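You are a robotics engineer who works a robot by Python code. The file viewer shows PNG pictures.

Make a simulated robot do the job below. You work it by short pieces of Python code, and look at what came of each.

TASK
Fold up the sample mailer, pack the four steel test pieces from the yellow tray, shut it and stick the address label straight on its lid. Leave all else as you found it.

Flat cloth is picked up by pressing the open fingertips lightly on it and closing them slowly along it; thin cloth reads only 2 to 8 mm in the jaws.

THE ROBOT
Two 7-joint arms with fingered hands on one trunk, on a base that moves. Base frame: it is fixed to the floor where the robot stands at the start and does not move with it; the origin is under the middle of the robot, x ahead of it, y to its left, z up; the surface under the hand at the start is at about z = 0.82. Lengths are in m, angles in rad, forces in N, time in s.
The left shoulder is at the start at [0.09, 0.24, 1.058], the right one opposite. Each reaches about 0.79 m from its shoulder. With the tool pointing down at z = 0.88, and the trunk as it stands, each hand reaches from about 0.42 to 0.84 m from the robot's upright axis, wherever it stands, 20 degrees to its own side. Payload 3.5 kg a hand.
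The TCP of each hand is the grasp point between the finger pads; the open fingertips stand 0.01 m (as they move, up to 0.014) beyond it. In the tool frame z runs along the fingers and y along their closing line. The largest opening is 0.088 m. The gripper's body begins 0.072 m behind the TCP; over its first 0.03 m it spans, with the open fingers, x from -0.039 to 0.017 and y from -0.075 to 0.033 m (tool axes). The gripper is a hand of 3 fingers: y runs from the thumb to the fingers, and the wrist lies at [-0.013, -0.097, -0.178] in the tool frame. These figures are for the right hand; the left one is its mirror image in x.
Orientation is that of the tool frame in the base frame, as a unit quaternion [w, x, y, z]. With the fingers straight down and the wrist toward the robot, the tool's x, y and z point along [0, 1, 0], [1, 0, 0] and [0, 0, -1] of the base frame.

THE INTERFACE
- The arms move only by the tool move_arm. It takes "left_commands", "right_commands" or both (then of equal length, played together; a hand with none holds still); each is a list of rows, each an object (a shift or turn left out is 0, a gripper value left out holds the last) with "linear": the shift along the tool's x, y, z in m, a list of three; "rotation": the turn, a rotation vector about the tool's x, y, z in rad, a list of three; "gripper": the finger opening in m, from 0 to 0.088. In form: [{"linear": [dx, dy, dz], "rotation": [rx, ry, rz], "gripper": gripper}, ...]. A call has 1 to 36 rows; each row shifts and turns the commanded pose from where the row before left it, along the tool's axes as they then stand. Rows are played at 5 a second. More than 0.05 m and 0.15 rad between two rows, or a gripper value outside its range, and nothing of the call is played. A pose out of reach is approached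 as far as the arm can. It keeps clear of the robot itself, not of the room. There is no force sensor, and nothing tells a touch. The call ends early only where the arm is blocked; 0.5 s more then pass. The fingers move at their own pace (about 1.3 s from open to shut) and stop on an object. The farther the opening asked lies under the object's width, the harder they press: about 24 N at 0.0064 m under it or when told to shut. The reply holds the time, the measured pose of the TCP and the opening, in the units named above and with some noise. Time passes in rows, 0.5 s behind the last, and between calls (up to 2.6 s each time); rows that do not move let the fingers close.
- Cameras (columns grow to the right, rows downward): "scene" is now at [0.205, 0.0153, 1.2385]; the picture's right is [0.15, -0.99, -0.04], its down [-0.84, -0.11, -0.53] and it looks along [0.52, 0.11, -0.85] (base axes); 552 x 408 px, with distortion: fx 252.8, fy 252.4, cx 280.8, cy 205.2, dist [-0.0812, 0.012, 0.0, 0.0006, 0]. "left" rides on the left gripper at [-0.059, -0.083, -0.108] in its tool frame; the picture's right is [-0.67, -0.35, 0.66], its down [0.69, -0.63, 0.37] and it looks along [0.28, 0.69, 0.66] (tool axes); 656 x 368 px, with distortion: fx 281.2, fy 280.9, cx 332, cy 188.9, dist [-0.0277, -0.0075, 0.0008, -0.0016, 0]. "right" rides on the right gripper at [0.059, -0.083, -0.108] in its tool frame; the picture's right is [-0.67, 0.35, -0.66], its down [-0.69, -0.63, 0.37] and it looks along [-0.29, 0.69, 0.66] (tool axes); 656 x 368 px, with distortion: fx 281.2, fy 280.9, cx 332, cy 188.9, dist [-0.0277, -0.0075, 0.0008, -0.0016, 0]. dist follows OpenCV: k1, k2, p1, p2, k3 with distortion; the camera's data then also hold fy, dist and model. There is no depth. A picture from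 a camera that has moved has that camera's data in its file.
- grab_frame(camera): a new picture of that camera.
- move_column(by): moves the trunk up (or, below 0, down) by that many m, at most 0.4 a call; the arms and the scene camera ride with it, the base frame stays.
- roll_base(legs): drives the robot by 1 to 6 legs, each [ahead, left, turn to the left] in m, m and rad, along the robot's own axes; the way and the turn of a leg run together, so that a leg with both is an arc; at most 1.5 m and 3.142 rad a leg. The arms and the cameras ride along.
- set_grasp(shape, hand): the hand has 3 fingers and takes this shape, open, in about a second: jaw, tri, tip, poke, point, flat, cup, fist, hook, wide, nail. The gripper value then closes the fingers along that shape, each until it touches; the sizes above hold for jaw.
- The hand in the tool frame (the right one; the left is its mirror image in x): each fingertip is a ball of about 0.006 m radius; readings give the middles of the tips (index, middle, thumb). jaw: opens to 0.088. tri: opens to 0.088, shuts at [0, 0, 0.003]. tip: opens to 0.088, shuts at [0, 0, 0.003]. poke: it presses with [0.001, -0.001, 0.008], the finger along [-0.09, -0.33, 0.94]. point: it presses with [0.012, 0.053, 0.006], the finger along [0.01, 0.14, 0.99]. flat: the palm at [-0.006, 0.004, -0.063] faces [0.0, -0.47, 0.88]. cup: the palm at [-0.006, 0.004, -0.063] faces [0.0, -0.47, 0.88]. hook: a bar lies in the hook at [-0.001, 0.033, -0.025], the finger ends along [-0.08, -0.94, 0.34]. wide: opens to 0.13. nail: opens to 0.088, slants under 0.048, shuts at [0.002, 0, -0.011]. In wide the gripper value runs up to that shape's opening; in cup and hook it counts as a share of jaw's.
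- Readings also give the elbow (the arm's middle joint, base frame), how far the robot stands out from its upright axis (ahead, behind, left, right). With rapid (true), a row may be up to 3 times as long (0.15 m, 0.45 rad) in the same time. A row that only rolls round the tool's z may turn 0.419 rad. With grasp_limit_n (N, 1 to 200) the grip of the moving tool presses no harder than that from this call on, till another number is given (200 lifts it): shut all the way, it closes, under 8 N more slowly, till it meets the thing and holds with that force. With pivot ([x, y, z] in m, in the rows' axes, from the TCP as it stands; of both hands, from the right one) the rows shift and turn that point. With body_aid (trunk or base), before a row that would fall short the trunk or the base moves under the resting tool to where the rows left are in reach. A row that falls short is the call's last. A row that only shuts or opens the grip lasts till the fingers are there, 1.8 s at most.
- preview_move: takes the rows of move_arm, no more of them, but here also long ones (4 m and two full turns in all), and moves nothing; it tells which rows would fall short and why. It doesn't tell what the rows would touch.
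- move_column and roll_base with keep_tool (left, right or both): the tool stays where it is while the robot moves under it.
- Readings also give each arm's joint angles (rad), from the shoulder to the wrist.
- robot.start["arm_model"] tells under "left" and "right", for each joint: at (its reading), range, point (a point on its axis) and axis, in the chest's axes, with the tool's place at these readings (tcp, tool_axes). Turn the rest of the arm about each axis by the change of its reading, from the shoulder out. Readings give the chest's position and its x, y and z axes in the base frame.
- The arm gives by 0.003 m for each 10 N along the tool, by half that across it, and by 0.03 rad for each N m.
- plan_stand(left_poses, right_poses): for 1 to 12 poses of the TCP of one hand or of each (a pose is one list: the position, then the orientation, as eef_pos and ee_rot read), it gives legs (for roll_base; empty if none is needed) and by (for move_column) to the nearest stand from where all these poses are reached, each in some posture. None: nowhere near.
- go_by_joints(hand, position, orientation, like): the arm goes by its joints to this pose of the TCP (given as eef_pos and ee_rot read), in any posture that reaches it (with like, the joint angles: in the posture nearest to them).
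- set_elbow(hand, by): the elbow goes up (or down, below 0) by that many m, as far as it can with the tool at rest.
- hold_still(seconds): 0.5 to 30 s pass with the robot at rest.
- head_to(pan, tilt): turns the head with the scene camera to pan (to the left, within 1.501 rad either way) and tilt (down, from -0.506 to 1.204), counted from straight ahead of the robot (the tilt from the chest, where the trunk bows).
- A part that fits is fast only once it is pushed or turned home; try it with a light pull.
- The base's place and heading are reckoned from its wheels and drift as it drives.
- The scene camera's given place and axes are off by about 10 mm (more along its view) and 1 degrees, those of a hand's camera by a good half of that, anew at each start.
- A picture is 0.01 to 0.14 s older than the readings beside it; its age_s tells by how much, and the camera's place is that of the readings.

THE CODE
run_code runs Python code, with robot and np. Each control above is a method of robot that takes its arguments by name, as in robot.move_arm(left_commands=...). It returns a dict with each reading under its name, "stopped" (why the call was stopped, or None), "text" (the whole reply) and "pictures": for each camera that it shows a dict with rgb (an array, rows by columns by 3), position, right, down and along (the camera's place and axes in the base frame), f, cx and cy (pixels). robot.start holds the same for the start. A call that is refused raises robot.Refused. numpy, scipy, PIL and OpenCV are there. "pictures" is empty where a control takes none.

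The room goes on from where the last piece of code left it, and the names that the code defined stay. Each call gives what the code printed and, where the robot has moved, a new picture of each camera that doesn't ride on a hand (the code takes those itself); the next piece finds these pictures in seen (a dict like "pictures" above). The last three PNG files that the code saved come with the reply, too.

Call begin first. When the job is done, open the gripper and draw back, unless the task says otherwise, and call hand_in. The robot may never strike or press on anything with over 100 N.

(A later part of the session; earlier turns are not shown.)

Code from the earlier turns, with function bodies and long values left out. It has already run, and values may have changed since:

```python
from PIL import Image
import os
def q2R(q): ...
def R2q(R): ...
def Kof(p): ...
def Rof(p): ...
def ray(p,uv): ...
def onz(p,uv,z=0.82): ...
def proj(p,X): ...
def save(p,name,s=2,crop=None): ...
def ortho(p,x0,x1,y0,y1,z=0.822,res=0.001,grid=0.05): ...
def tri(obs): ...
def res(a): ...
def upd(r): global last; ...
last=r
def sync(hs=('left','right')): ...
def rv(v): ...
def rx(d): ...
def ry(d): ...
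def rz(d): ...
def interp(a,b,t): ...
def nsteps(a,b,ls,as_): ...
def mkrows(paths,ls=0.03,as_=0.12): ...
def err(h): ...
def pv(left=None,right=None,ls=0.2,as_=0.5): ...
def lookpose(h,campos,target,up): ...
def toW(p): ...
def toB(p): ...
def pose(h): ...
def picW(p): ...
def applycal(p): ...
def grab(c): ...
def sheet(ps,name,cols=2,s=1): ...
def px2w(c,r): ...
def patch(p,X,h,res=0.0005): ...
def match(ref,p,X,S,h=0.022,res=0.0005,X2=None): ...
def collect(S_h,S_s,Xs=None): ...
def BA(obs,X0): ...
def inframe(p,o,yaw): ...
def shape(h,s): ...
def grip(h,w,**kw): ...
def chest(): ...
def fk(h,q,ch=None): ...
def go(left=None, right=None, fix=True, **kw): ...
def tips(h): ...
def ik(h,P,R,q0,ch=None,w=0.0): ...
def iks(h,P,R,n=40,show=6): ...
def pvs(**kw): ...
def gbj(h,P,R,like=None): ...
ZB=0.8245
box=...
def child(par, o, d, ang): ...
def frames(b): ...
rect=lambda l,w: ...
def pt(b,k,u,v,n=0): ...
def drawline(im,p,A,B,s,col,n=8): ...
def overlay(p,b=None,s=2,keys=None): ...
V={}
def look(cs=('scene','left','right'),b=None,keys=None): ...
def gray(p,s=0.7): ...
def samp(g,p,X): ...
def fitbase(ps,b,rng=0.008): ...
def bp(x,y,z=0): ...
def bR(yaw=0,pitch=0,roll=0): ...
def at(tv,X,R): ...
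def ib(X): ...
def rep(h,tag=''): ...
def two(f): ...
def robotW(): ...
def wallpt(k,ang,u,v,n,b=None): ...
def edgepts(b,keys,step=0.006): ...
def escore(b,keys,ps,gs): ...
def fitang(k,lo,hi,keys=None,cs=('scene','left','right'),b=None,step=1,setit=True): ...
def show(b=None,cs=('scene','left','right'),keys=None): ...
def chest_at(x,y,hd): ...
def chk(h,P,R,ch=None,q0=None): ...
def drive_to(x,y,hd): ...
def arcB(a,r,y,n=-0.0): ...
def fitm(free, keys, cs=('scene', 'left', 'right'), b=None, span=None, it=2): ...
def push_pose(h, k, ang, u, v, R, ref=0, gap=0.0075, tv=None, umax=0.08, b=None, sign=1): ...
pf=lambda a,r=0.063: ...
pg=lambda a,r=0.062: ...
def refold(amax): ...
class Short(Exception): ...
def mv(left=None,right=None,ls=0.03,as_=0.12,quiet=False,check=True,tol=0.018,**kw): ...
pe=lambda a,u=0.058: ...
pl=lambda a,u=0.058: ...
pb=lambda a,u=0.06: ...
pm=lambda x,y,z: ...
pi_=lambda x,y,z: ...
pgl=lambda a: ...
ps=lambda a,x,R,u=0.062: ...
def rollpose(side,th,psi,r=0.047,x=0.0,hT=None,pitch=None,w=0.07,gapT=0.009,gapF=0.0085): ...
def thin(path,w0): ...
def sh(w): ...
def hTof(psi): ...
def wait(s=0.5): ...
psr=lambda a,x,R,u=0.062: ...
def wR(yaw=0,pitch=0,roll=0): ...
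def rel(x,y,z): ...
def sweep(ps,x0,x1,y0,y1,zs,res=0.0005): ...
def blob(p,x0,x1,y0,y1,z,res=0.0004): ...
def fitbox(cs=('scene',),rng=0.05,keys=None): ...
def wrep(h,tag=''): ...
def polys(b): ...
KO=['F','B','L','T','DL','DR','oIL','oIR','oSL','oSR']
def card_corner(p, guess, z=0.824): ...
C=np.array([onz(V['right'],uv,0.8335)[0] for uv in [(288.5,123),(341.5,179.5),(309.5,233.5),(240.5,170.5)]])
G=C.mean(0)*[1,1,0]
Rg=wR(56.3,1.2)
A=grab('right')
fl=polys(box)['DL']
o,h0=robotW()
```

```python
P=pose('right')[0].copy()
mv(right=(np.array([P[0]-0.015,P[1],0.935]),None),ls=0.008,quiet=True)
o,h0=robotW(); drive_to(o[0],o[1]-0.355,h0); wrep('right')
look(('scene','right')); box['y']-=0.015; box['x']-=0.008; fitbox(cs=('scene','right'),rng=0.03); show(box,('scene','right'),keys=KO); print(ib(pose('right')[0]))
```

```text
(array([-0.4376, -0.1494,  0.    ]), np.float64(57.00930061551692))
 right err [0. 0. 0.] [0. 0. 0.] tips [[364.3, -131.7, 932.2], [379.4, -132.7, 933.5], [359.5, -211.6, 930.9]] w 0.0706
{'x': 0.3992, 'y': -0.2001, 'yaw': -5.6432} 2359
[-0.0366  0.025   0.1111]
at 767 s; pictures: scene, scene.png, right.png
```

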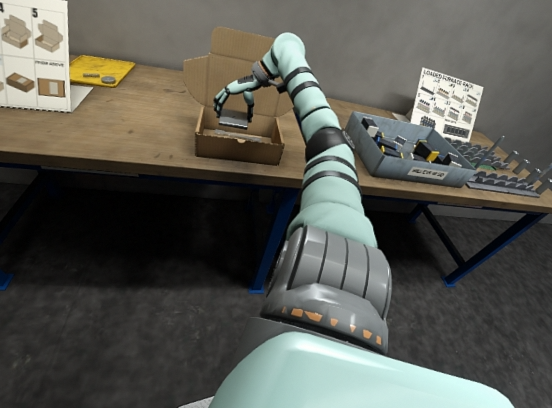

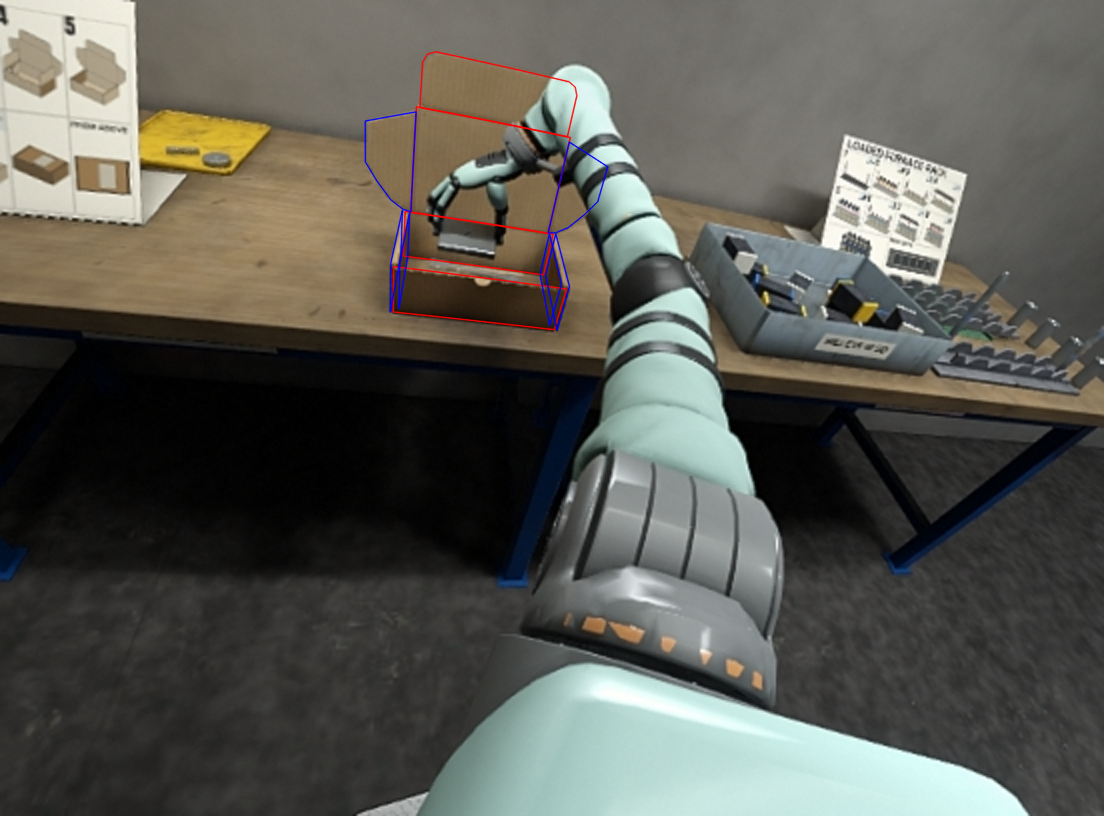

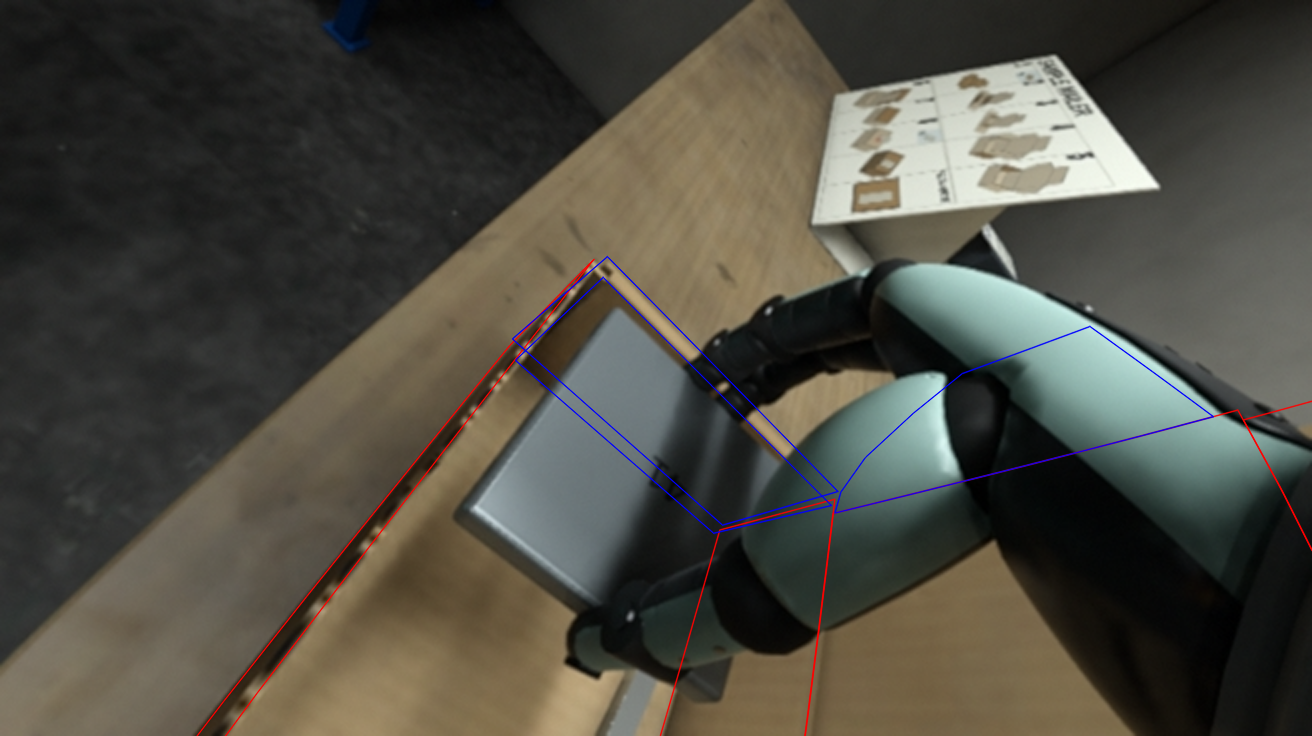

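```python
Rd=bR(88,1.2); X=(-0.009,0.038)
go(right=(bp(*X,0.105),Rd),ls=0.008,as_=0.05)
mv(right=[(bp(*X,0.03),Rd)],ls=0.009,quiet=True); rep('right')
for z in (0.018,0.013,0.010,0.007):
    mv(right=(bp(*X,z),Rd),ls=0.003,quiet=True); rep('right',z)
look(('right',)); os.replace('right.png','a.png')
mv(right=(None,None,0.084),quiet=True); wait(0.5); rep('right')
mv(right=[(bp(*X,0.03),Rd),(bp(-0.02,0.02,0.115),Rd)],ls=0.012,quiet=True)
look(('right',),b=box,keys=KO); Image.open('a.png').save('a.png')
```

```text
right at [ 0.3937 -0.161   0.9294] err mm [-0.3  0.4 -0.1] deg [ 0.  -0.2  0.1] grip 0.071
 right err [-1.   1.2  0.3] [ 0.1  0.  -0.1] tips(box mm) [[-12.5, 79.2, 26.7], [0.2, 78.5, 27.2], [-11.9, -1.2, 25.9]] w 0.0711
0.018 right err [-1.3 -0.5 -0.1] [-0.   0.1 -0.1] tips(box mm) [[-14.0, 77.9, 14.2], [0.1, 76.7, 14.7], [-11.5, -3.5, 13.9]] w 0.0711
0.013 right err [-1.2  1.  -0.5] [ 0.1  0.  -0.1] tips(box mm) [[-14.1, 79.4, 8.9], [-0.0, 78.2, 9.4], [-11.5, -1.9, 8.4]] w 0.0711
0.01 right err [-1.9  0.4  0.3] [ 0.1  0.  -0.1] tips(box mm) [[-14.7, 78.8, 6.7], [-0.6, 77.6, 7.2], [-12.4, -2.9, 6.5]] w 0.0711
0.007 right err [-1.6 -0.8  1.4] [ 0.  -0.1 -0. ] tips(box mm) [[-14.4, 77.6, 4.8], [-0.4, 76.4, 5.3], [-10.7, -4.2, 4.7]] w 0.071
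 right err [-1.8 -0.5 -0.5] [ 0.  -0.1 -0. ] tips(box mm) [[-14.5, 82.2, 4.3], [-0.1, 85.8, 3.3], [-12.0, -10.9, 4.2]] w 0.0795
at 779 s; pictures: scene, right.png, a.png
```

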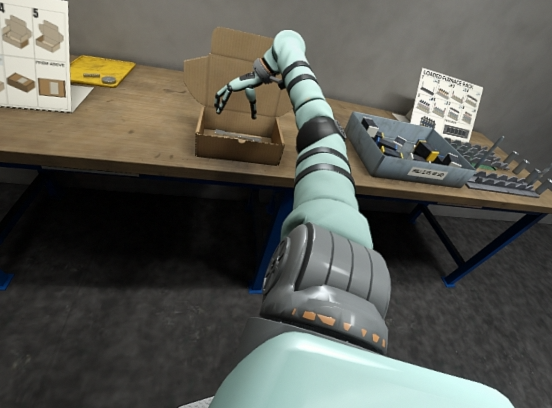

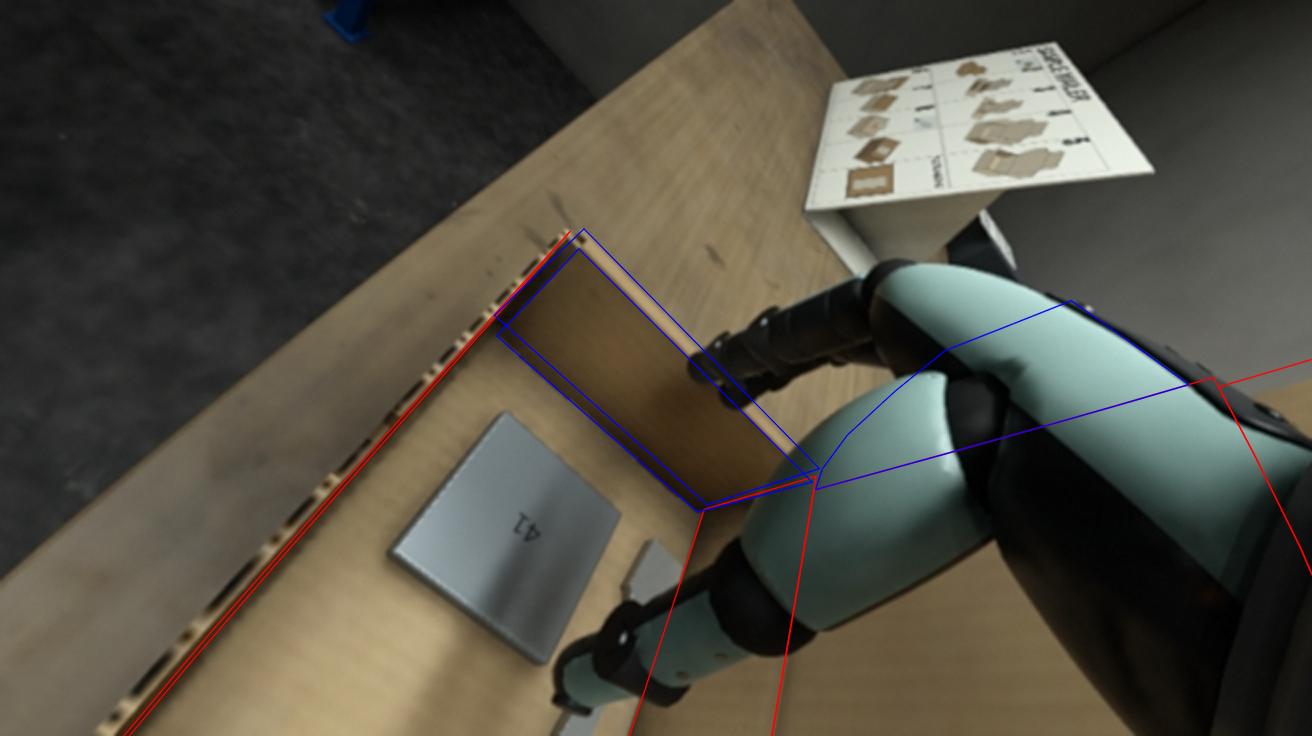

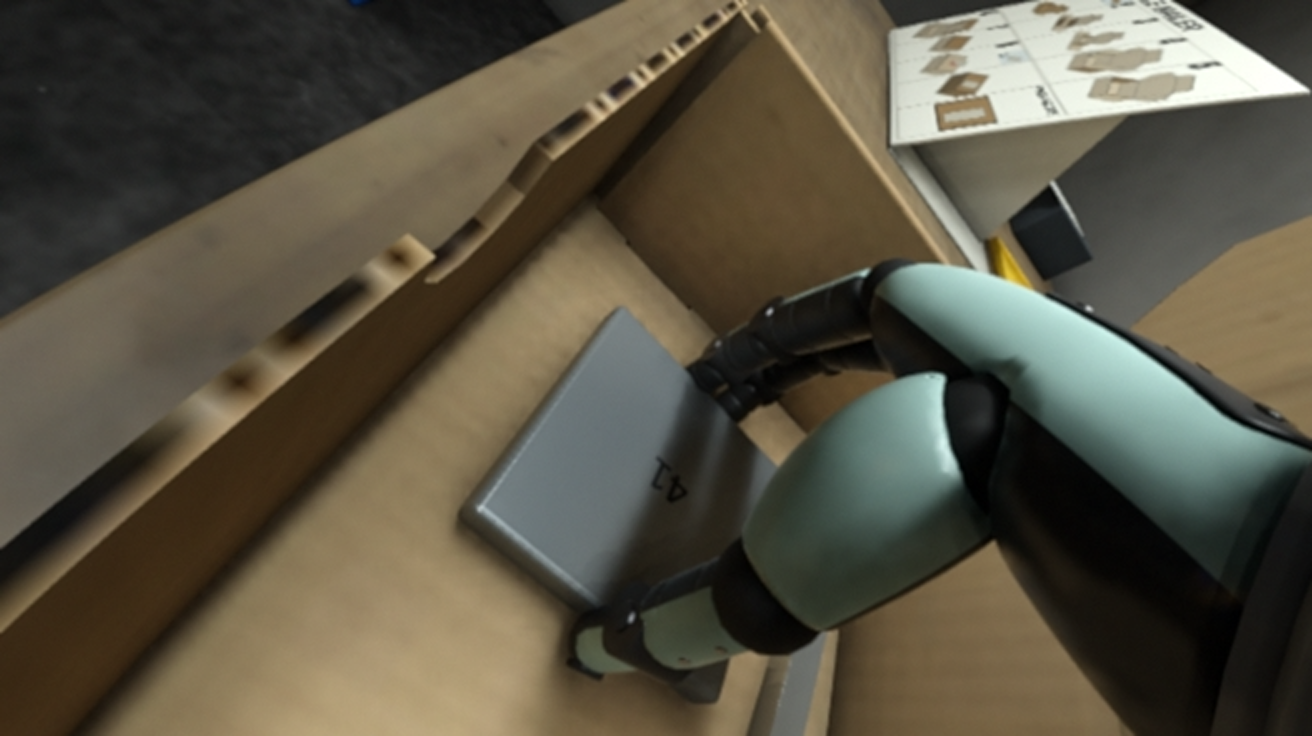

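```python
def prestand(y=0.205):
    grip('right',0.02,quiet=True)
    o,h0=robotW(); drive_to(o[0],y,h0); o,h0=robotW()
    go(right=(np.array([o[0]+0.832,o[1]-0.01,0.905]),wR(68,0))); print(last['right_joint angles'],toW(last['right_elbow']))
    look(('scene','right')); c=card_corner(V['scene'],(0.527,0.30)); print('card',c,card_corner(V['right'],(0.527,0.30)))
    fitbox(rng=0.04); show(box,('scene',),keys=KO); print('flap',np.round(polys(box)['DL'][5],3),'tool',pose('right')[0])
prestand()
```

```text
(array([-0.4398,  0.2187,  0.    ]), np.float64(57.46766685162158))
right at [0.3927 0.2085 0.9042] err mm [ 0.5 -0.2 -0.8] deg [-0.3  0.1 -0.2] grip 0.0211
[0.347, 1.419, 0.482, 0.881, 2.093, -1.74, -0.302] [0.0965 0.0538 1.0148]
card [0.533 0.297] [0.534 0.3  ]
{'x': 0.3954, 'y': -0.1954, 'yaw': -5.6432} 1779
flap [ 0.494 -0.031  1.019] tool [0.3927 0.2085 0.9042]
at 785 s; pictures: scene, right.png, scene.png
```

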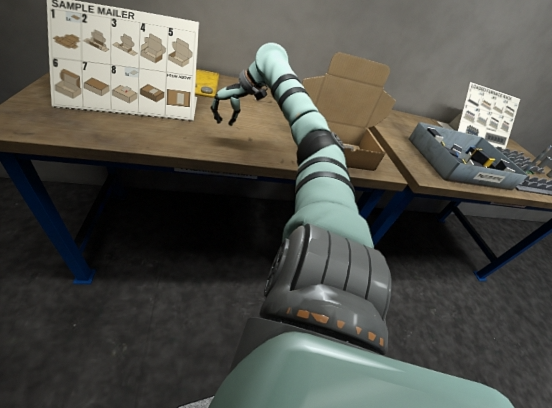

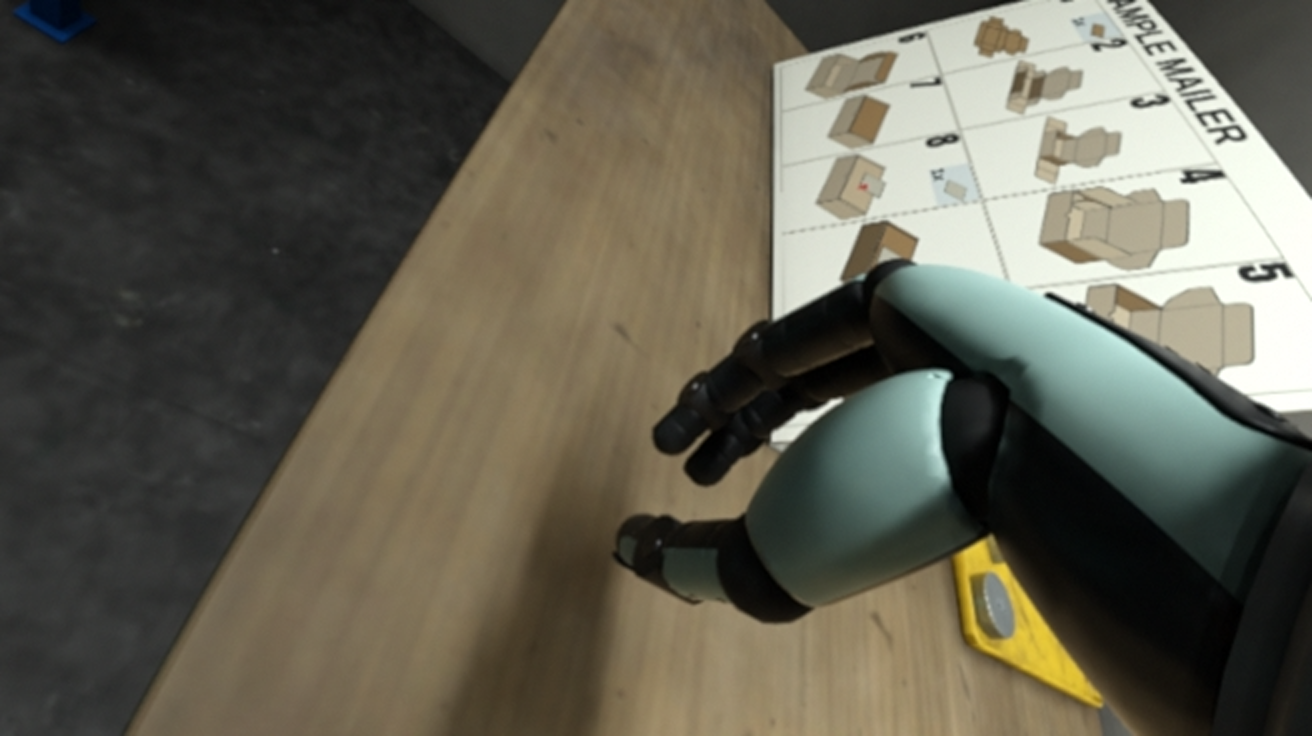

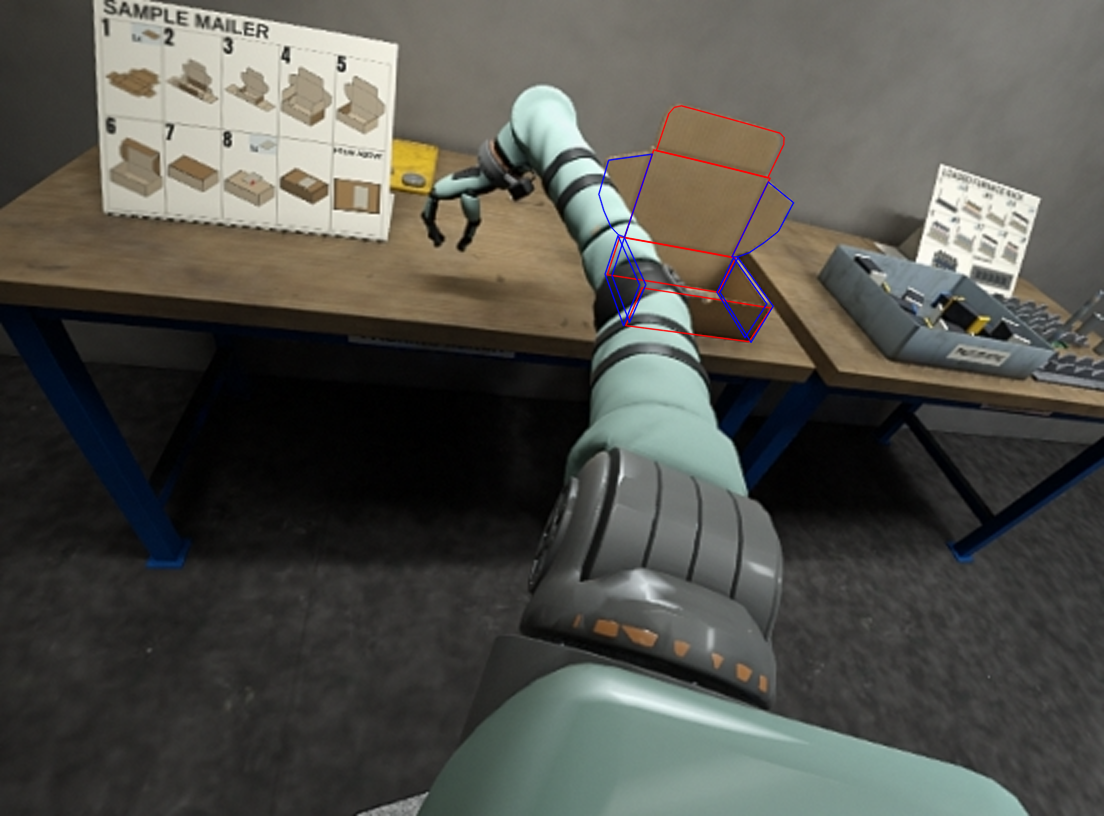

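```python
o,h0=robotW(); drive_to(-0.24,0.216,h0); print(pose('right')[0],toW(last['right_elbow']))
drive_to(-0.035,0.21,h0); print(pose('right')[0],toW(last['right_elbow']))
go(right=(np.array([0.825,0.235,0.885]),wR(50,0),0.036)); print(last['right_joint angles'],toW(last['right_elbow']))
look(('scene','right'))
print('disc',blob(V['right'],0.745,0.83,0.20,0.285,0.8385),'charpy',blob(V['right'],0.79,0.85,0.275,0.37,0.834))
```

```text
(array([-0.2365,  0.2147,  0.    ]), np.float64(57.181187954056156))
[0.5946 0.2044 0.905 ] [0.295  0.0503 1.0136]
(array([-0.0332,  0.2126,  0.    ]), np.float64(56.837413276977664))
[0.7983 0.1981 0.9059] [0.5007 0.0466 1.0166]
right at [0.8262 0.2336 0.886 ] err mm [ 1.2 -1.4  1. ] deg [ 0.1 -0.1  0.1] grip 0.0359
[0.433, 1.391, 0.321, 0.934, 1.84, -1.475, -0.047] [0.501  0.0595 1.0046]
disc [784.9 245.3  46.7  46.4 -45. ] charpy [819.7 312.6  54.8  10.1 -78.1]
at 791 s; pictures: scene, scene.png, right.png
```

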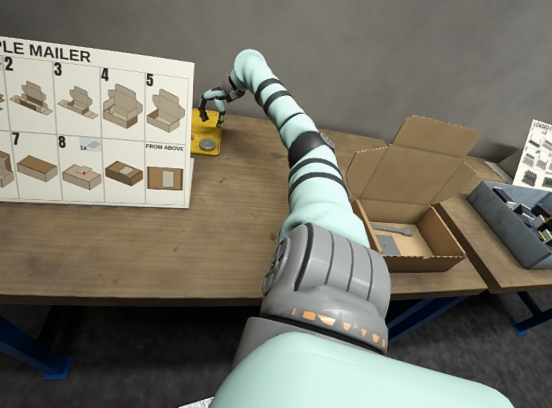

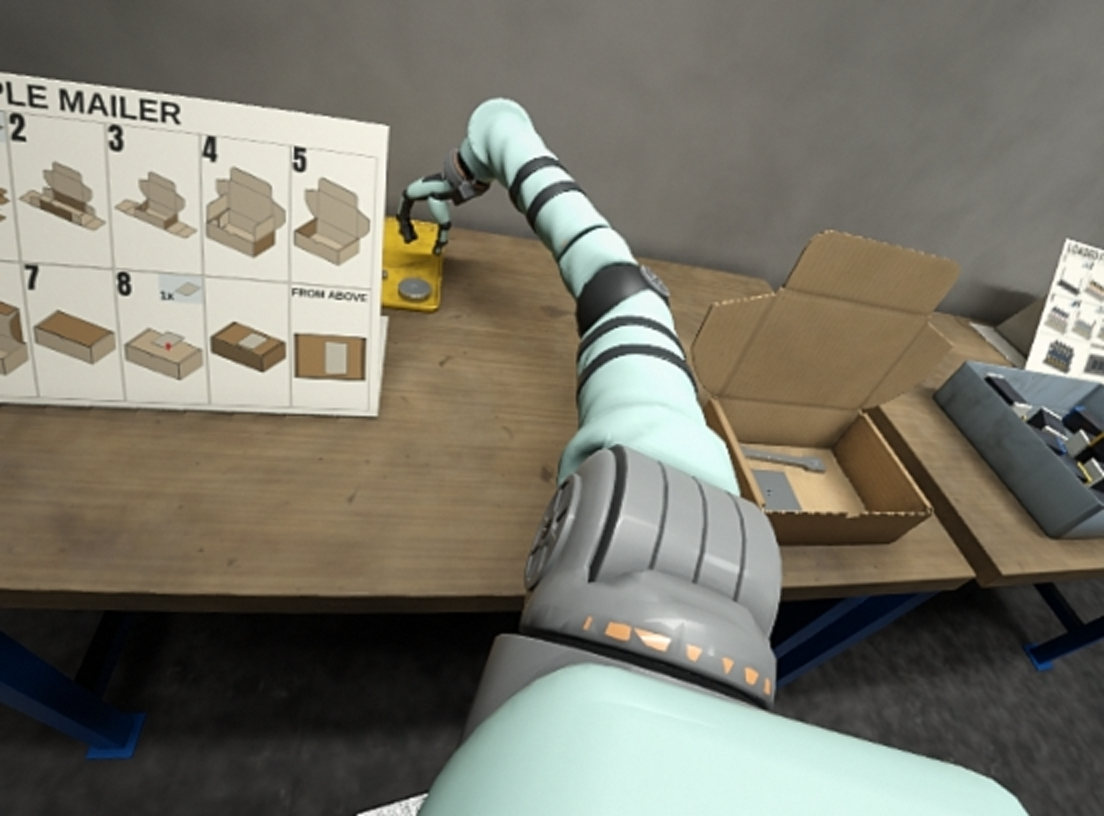

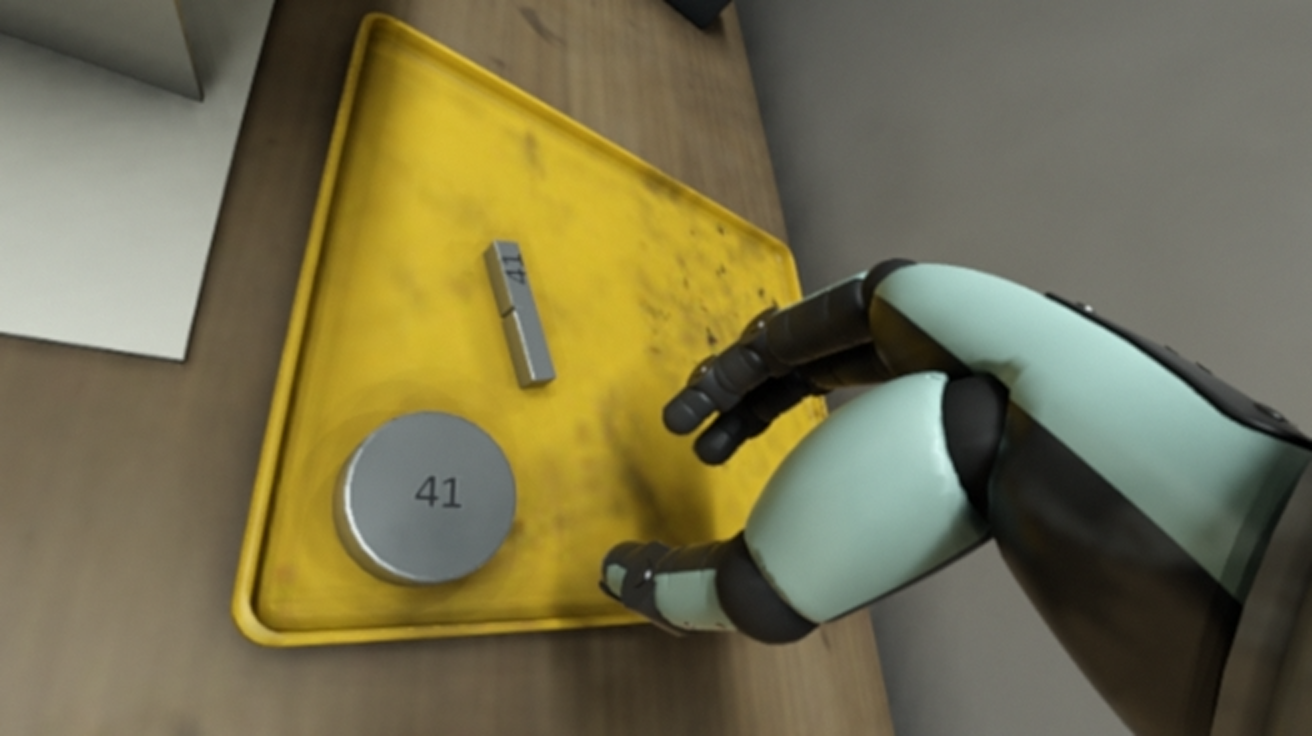

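```python
print('strut',onz(V['right'],(101,50),0.824),'base corner',onz(V['right'],(92,180),0.824))
G=np.array([0.8197,0.3126,0]); Rg=wR(42,0)
go(right=[(np.array([0.825,0.27,0.862]),wR(46,0)),(G+[0,0,0.856],Rg)],ls=0.012); print(toW(last['right_elbow']),last['right_joint angles'])
for z in (0.843,0.836,0.833):
    mv(right=(G+[0,0,z],Rg),ls=0.005,quiet=True); wrep('right',z)
look(('right',)); os.replace('right.png','a.png')
mv(right=(None,None,0.0),grasp_limit_n=10,quiet=True); wait(0.8); wrep('right')
mv(right=(G+[0,0,0.848],Rg),ls=0.004,quiet=True); wait(0.6); wrep('right')
look(('right',)); Image.open('a.png').save('a.png')
```

```text
strut [[0.722  0.3679 0.824 ]] base corner [[0.7273 0.2829 0.824 ]]
right at [0.8211 0.3111 0.8561] err mm [ 1.4 -1.5  0.1] deg [ 0.  -0.4 -0.4] grip 0.0359
[0.5088 0.0902 0.9861] [0.571, 1.318, 0.106, 1.059, 1.593, -1.339, 0.271]
0.843 right err [-0.  -0.9  0.7] [ 0.  -0.4 -0.4] tips [[834.5, 331.0, 840.2], [843.7, 321.6, 840.3], [801.9, 294.8, 841.6]] w 0.0359
0.836 right err [ 0.2 -1.8  0.6] [ 0.  -0.4 -0.4] tips [[834.7, 330.1, 833.1], [843.9, 320.7, 833.2], [802.1, 293.9, 834.5]] w 0.0359
0.833 right err [ 1.6 -1.1  1.7] [ 0.  -0.4 -0.4] tips [[835.1, 330.9, 831.6], [845.3, 321.4, 831.3], [803.5, 294.6, 832.6]] w 0.0359
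 right err [ 1.5 -1.1  2.2] [ 0.1 -0.6 -0.4] tips [[825.0, 321.1, 831.9], [830.9, 308.3, 831.8], [810.6, 301.4, 832.2]] w 0.0083
 right err [ 2.2 -0.9  1.3] [ 0.  -0.4 -0.4] tips [[823.8, 319.7, 844.6], [831.9, 307.9, 846.6], [813.2, 304.2, 847.3]] w 0.0044
at 799 s; pictures: scene, right.png, a.png
```

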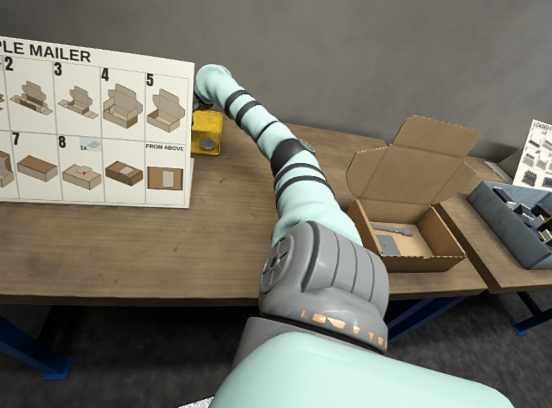

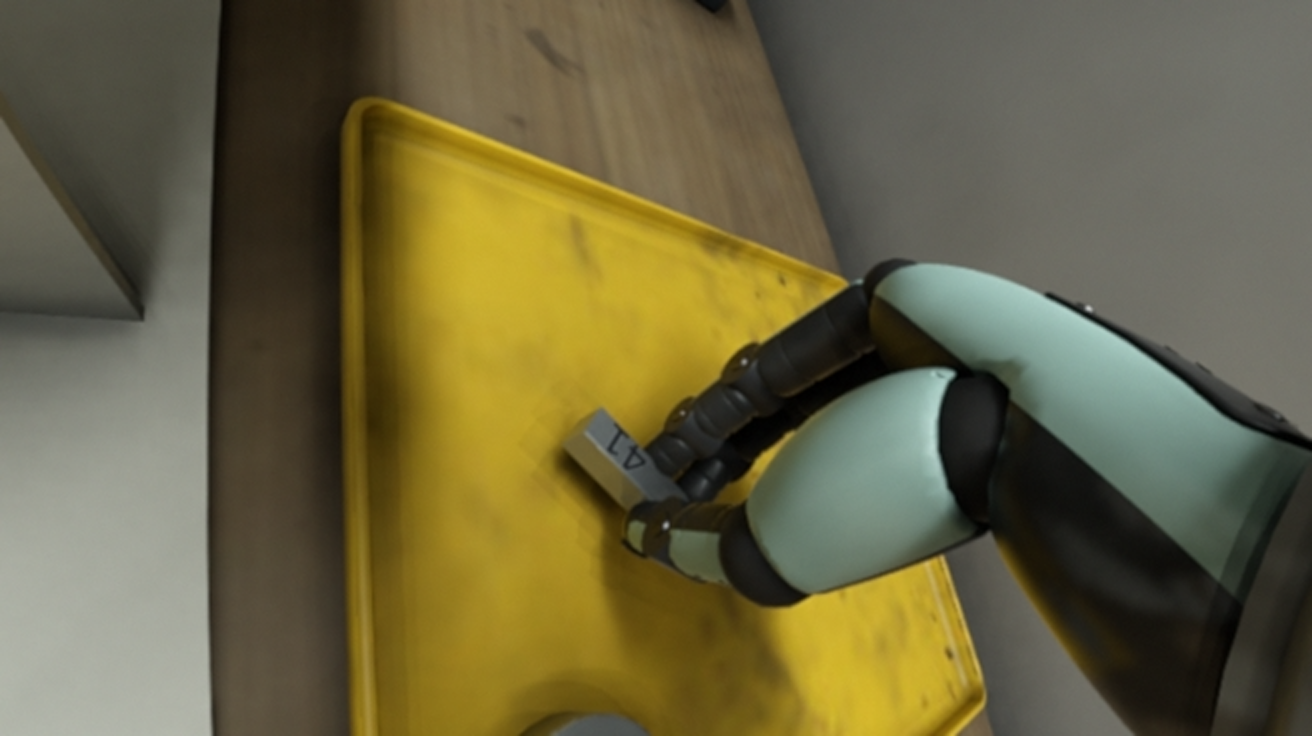

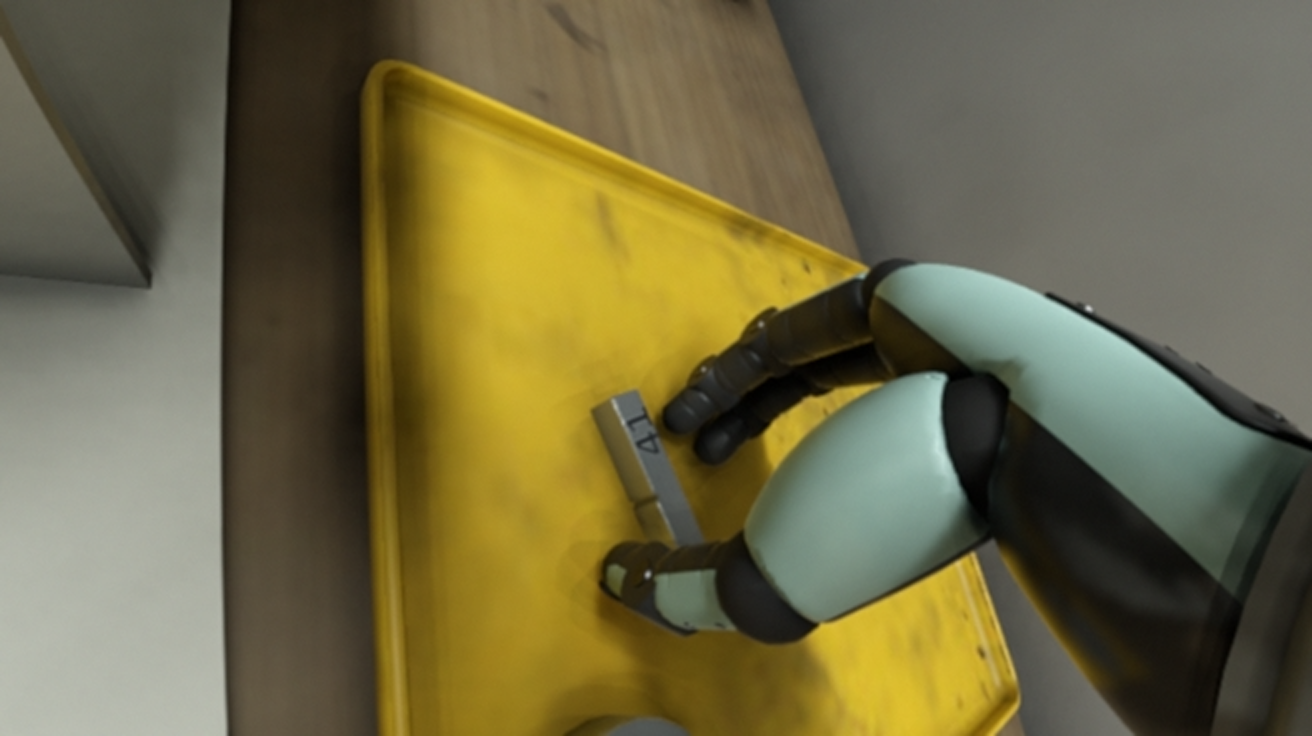

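```python
mv(right=[(G+[0,0,0.865],Rg),(np.array([0.815,0.25,0.868]),wR(55,0)),(np.array([0.80,0.20,0.87]),wR(68,0))],ls=0.012,as_=0.07,quiet=True); wrep('right'); print(toW(last['right_elbow']))
assert toW(last['right_elbow'])[1]>0.038
o,h0=robotW(); drive_to(-0.445,o[1]+0.005,h0); wrep('right')
P=pose('right')[0].copy()
go(right=[(np.array([0.385,0.18,0.88]),wR(30,0)),(np.array([0.385,0.18,0.935]),wR(-6,0))],ls=0.015,as_=0.09); print(last['right_joint angles'],toW(last['right_elbow']))
o,h0=robotW(); drive_to(o[0],o[1]-0.385,h0); wrep('right')
look(('scene','right')); box['y']-=0.015; box['x']-=0.003; fitbox(cs=('scene','right'),rng=0.03); show(box,('scene','right'),keys=KO); print(ib(pose('right')[0]))
```

```text
right err [ 0.4 -1.3  0.1] [ 0.4 -0.3 -0.2] tips [[798.6, 206.7, 865.4], [811.1, 199.7, 867.4], [795.1, 188.1, 867.9]] w 0.0044
[0.497  0.0454 0.9975]
(array([-0.4524,  0.2183,  0.    ]), np.float64(57.12389217454308))
 right err [0. 0. 0.] [0. 0. 0.] tips [[378.1, 211.6, 866.2], [389.9, 203.2, 869.0], [374.5, 193.1, 868.7]] w 0.005
right at [0.385  0.1799 0.9343] err mm [ 0.  -0.1 -0.7] deg [ 0.3 -0.1 -0. ] grip 0.0037
[-0.223, 1.627, 0.599, 1.339, 1.569, -1.513, 1.321] [0.0551 0.0077 1.0751]
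(array([-0.4524, -0.1686,  0.    ]), np.float64(56.837413276977664))
 right err [0. 0. 0.] [0. 0. 0.] tips [[391.6, -200.3, 931.7], [388.7, -215.9, 933.0], [371.9, -203.7, 933.7]] w 0.0045
{'x': 0.3901, 'y': -0.2077, 'yaw': -7.3932} 2572
[-0.0057  0.0018  0.1112]
at 811 s; pictures: scene, scene.png, right.png
```

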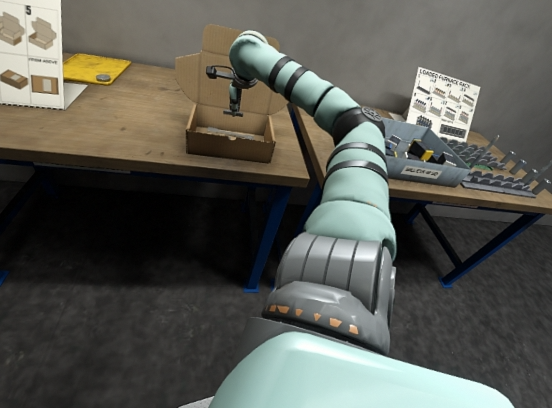

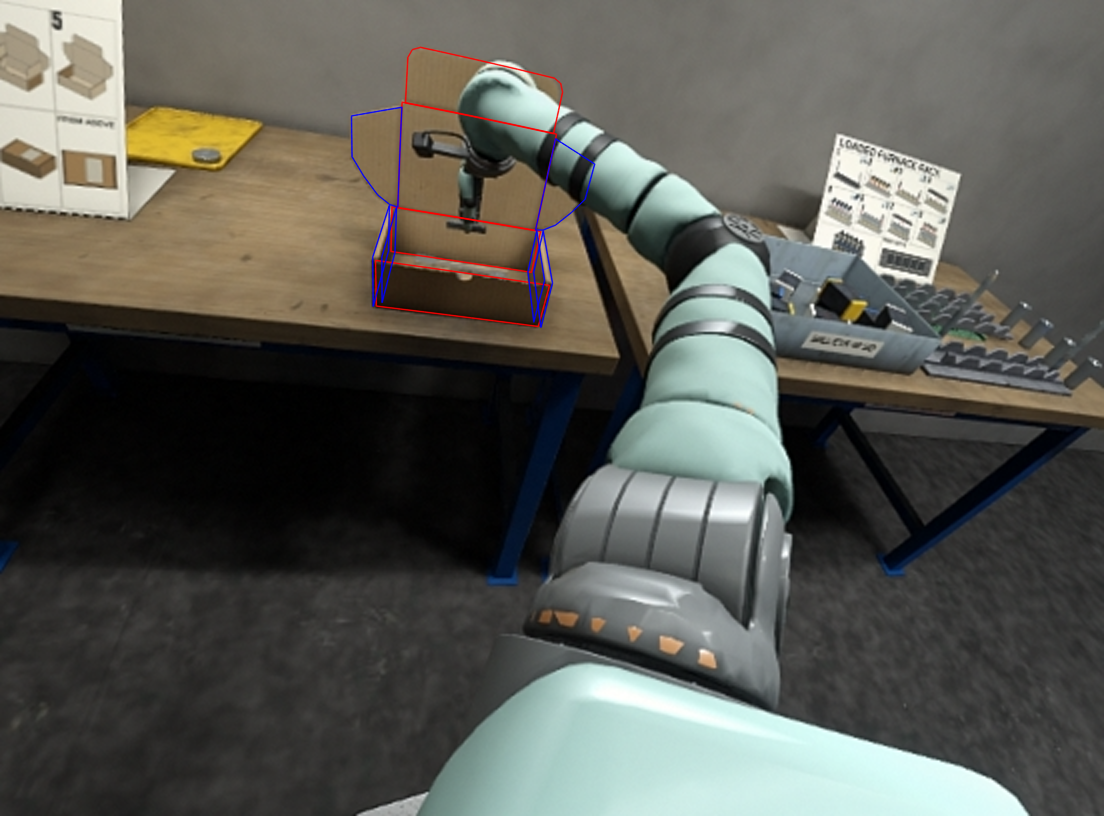

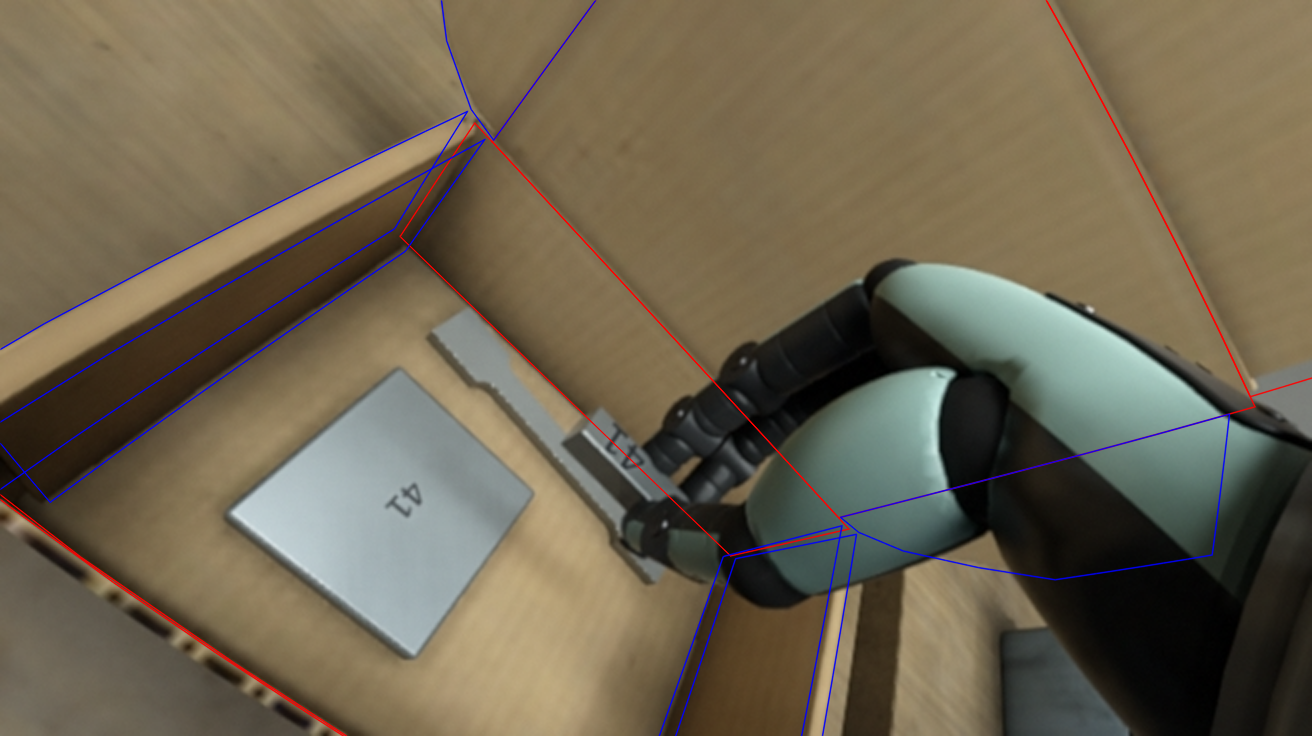

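```python
print([np.round(ib(onz(V['right'],uv,ZB)[0]),4) for uv in [(305,272),(326,292),(285,230)]],[np.round(ib(onz(V['right'],uv,ZB+0.008)[0]),4) for uv in [(266,246),(206,327)]])
Rd=bR(0,0); X=(0.019,-0.041)
go(right=(bp(*X,0.10),Rd),ls=0.012)
mv(right=[(bp(*X,0.03),Rd)],ls=0.012,quiet=True); rep('right')
for z in (0.016,0.012,0.009):
    mv(right=(bp(*X,z),Rd),ls=0.004,quiet=True); rep('right',z)
look(('right',)); os.replace('right.png','a.png')
mv(right=(None,None,0.02),quiet=True); wait(0.5); rep('right')
mv(right=[(bp(*X,0.03),Rd),(bp(-0.01,0,0.115),Rd)],ls=0.012,quiet=True)
look(('right',)); Image.open('a.png').save('a.png')
```

```text
[array([ 0.0333, -0.0469,  0.    ]), array([ 0.0322, -0.0767,  0.    ]), array([ 0.0521, -0.0079,  0.    ])] [array([0.0227, 0.0008, 0.008 ]), array([-0.0501,  0.003 ,  0.008 ])]
right at [ 0.4055 -0.2514  0.9235] err mm [ 1.8 -0.6 -1. ] deg [ 0.1 -0.2 -0.1] grip 0.0046
 right err [ 0.7 -1.  -1.2] [ 0.1 -0.1  0.5] tips(box mm) [[26.1, -36.2, 24.8], [25.4, -51.0, 26.0], [7.0, -41.9, 26.8]] w 0.0046
0.016 right err [ 1.4 -0.8 -0.8] [ 0.1 -0.1  0.5] tips(box mm) [[25.3, -35.5, 12.6], [26.1, -50.8, 12.4], [7.6, -41.6, 13.2]] w 0.0052
0.012 right err [ 1.5 -0.3 -0.3] [-0.  -0.2  0.5] tips(box mm) [[25.4, -35.0, 9.1], [24.9, -50.0, 9.6], [7.7, -41.1, 9.7]] w 0.0052
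0.009 right err [ 0.8 -0.4  2.3] [ 0.  -0.3  0.5] tips(box mm) [[24.7, -35.2, 8.7], [24.2, -50.2, 9.2], [6.9, -40.1, 9.0]] w 0.0049
 right err [ 1.9 -0.6  1.6] [ 0.  -0.3  0.3] tips(box mm) [[36.4, -36.0, 6.7], [40.8, -50.0, 6.6], [3.7, -41.1, 8.4]] w 0.0197
at 821 s; pictures: scene, right.png, a.png
```

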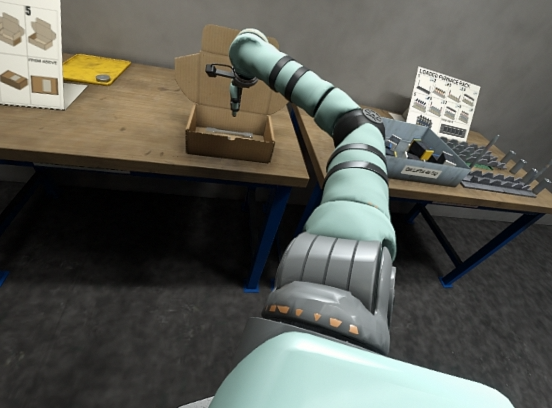

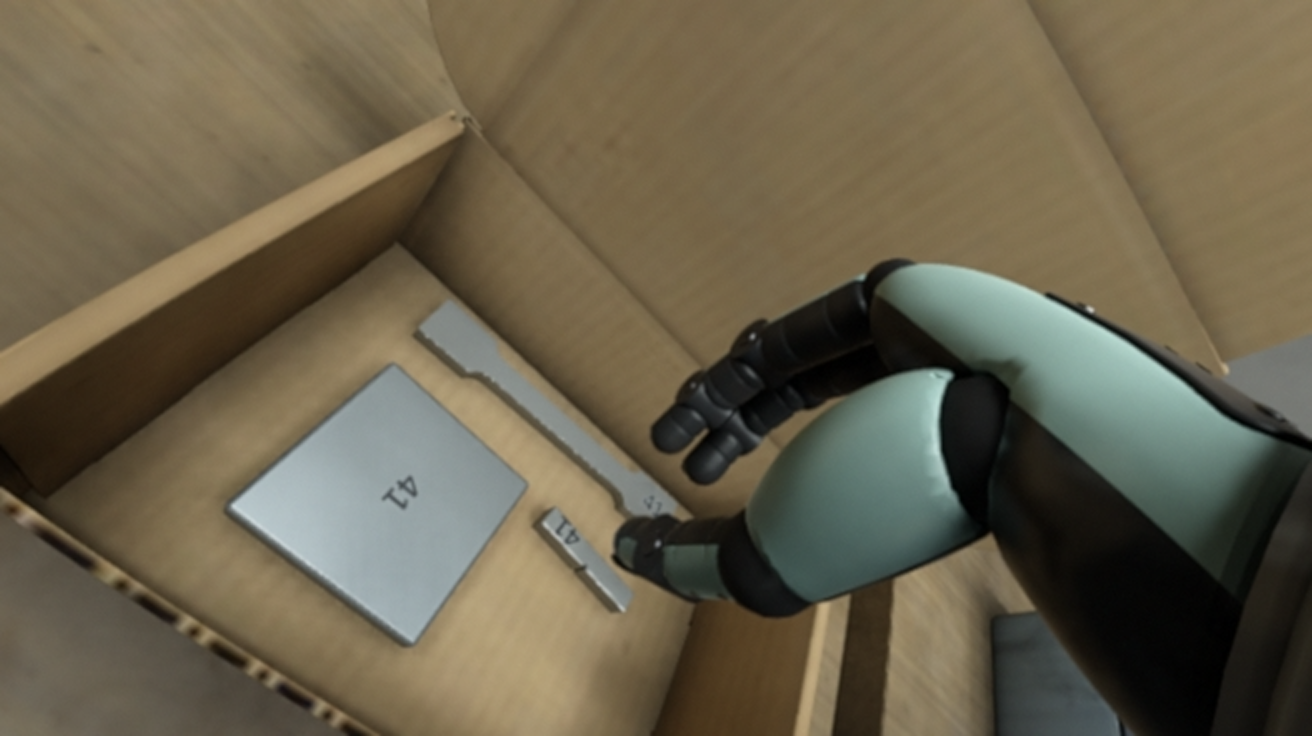

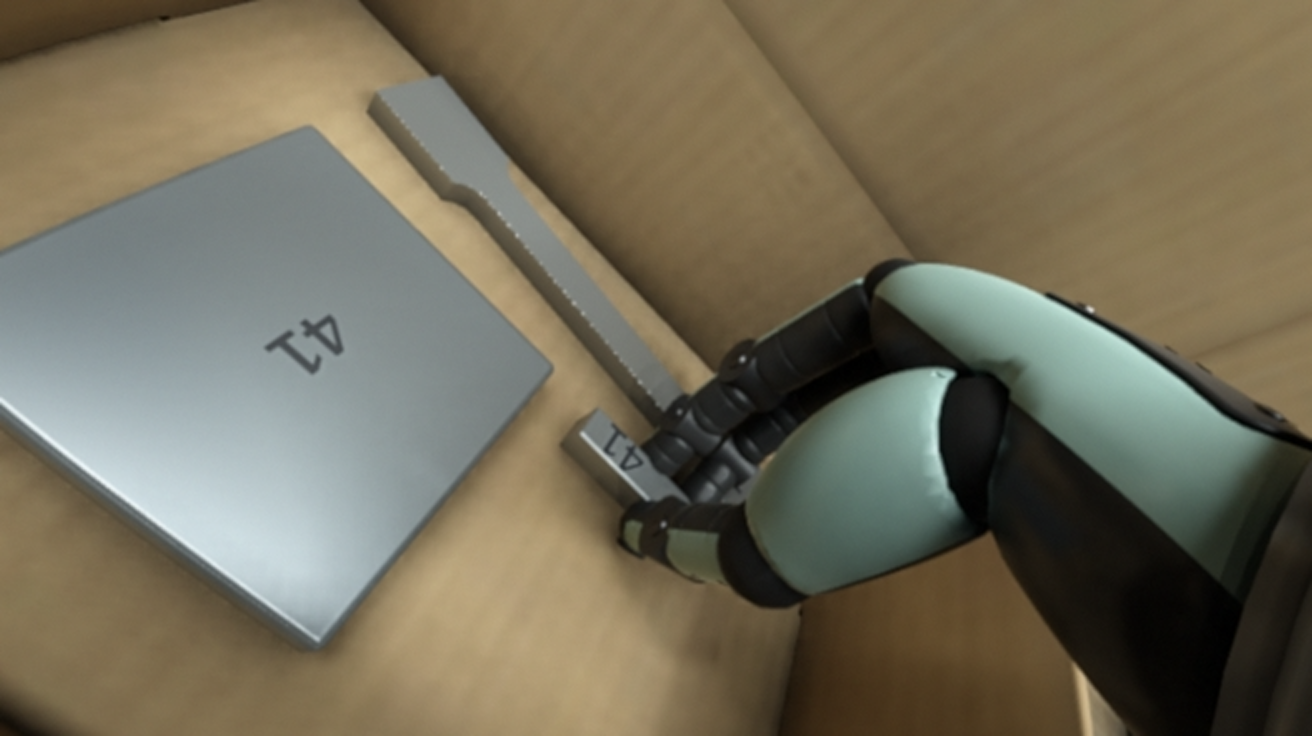

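```python
prestand(0.20)
```

```text
(array([-0.449,  0.205,  0.   ]), np.float64(56.0925681433076))
right at [0.3829 0.1933 0.9059] err mm [-0.2 -1.7  0.9] deg [ 0.  -0.3 -0.4] grip 0.0188
[0.407, 1.429, 0.407, 0.848, 2.105, -1.716, -0.333] [0.0832 0.0412 1.0156]
card [0.535 0.286] [0.537 0.289]
{'x': 0.3875, 'y': -0.2042, 'yaw': -6.6432} 1726
flap [ 0.489 -0.041  1.019] tool [0.3829 0.1933 0.9059]
at 827 s; pictures: scene, right.png, scene.png
```

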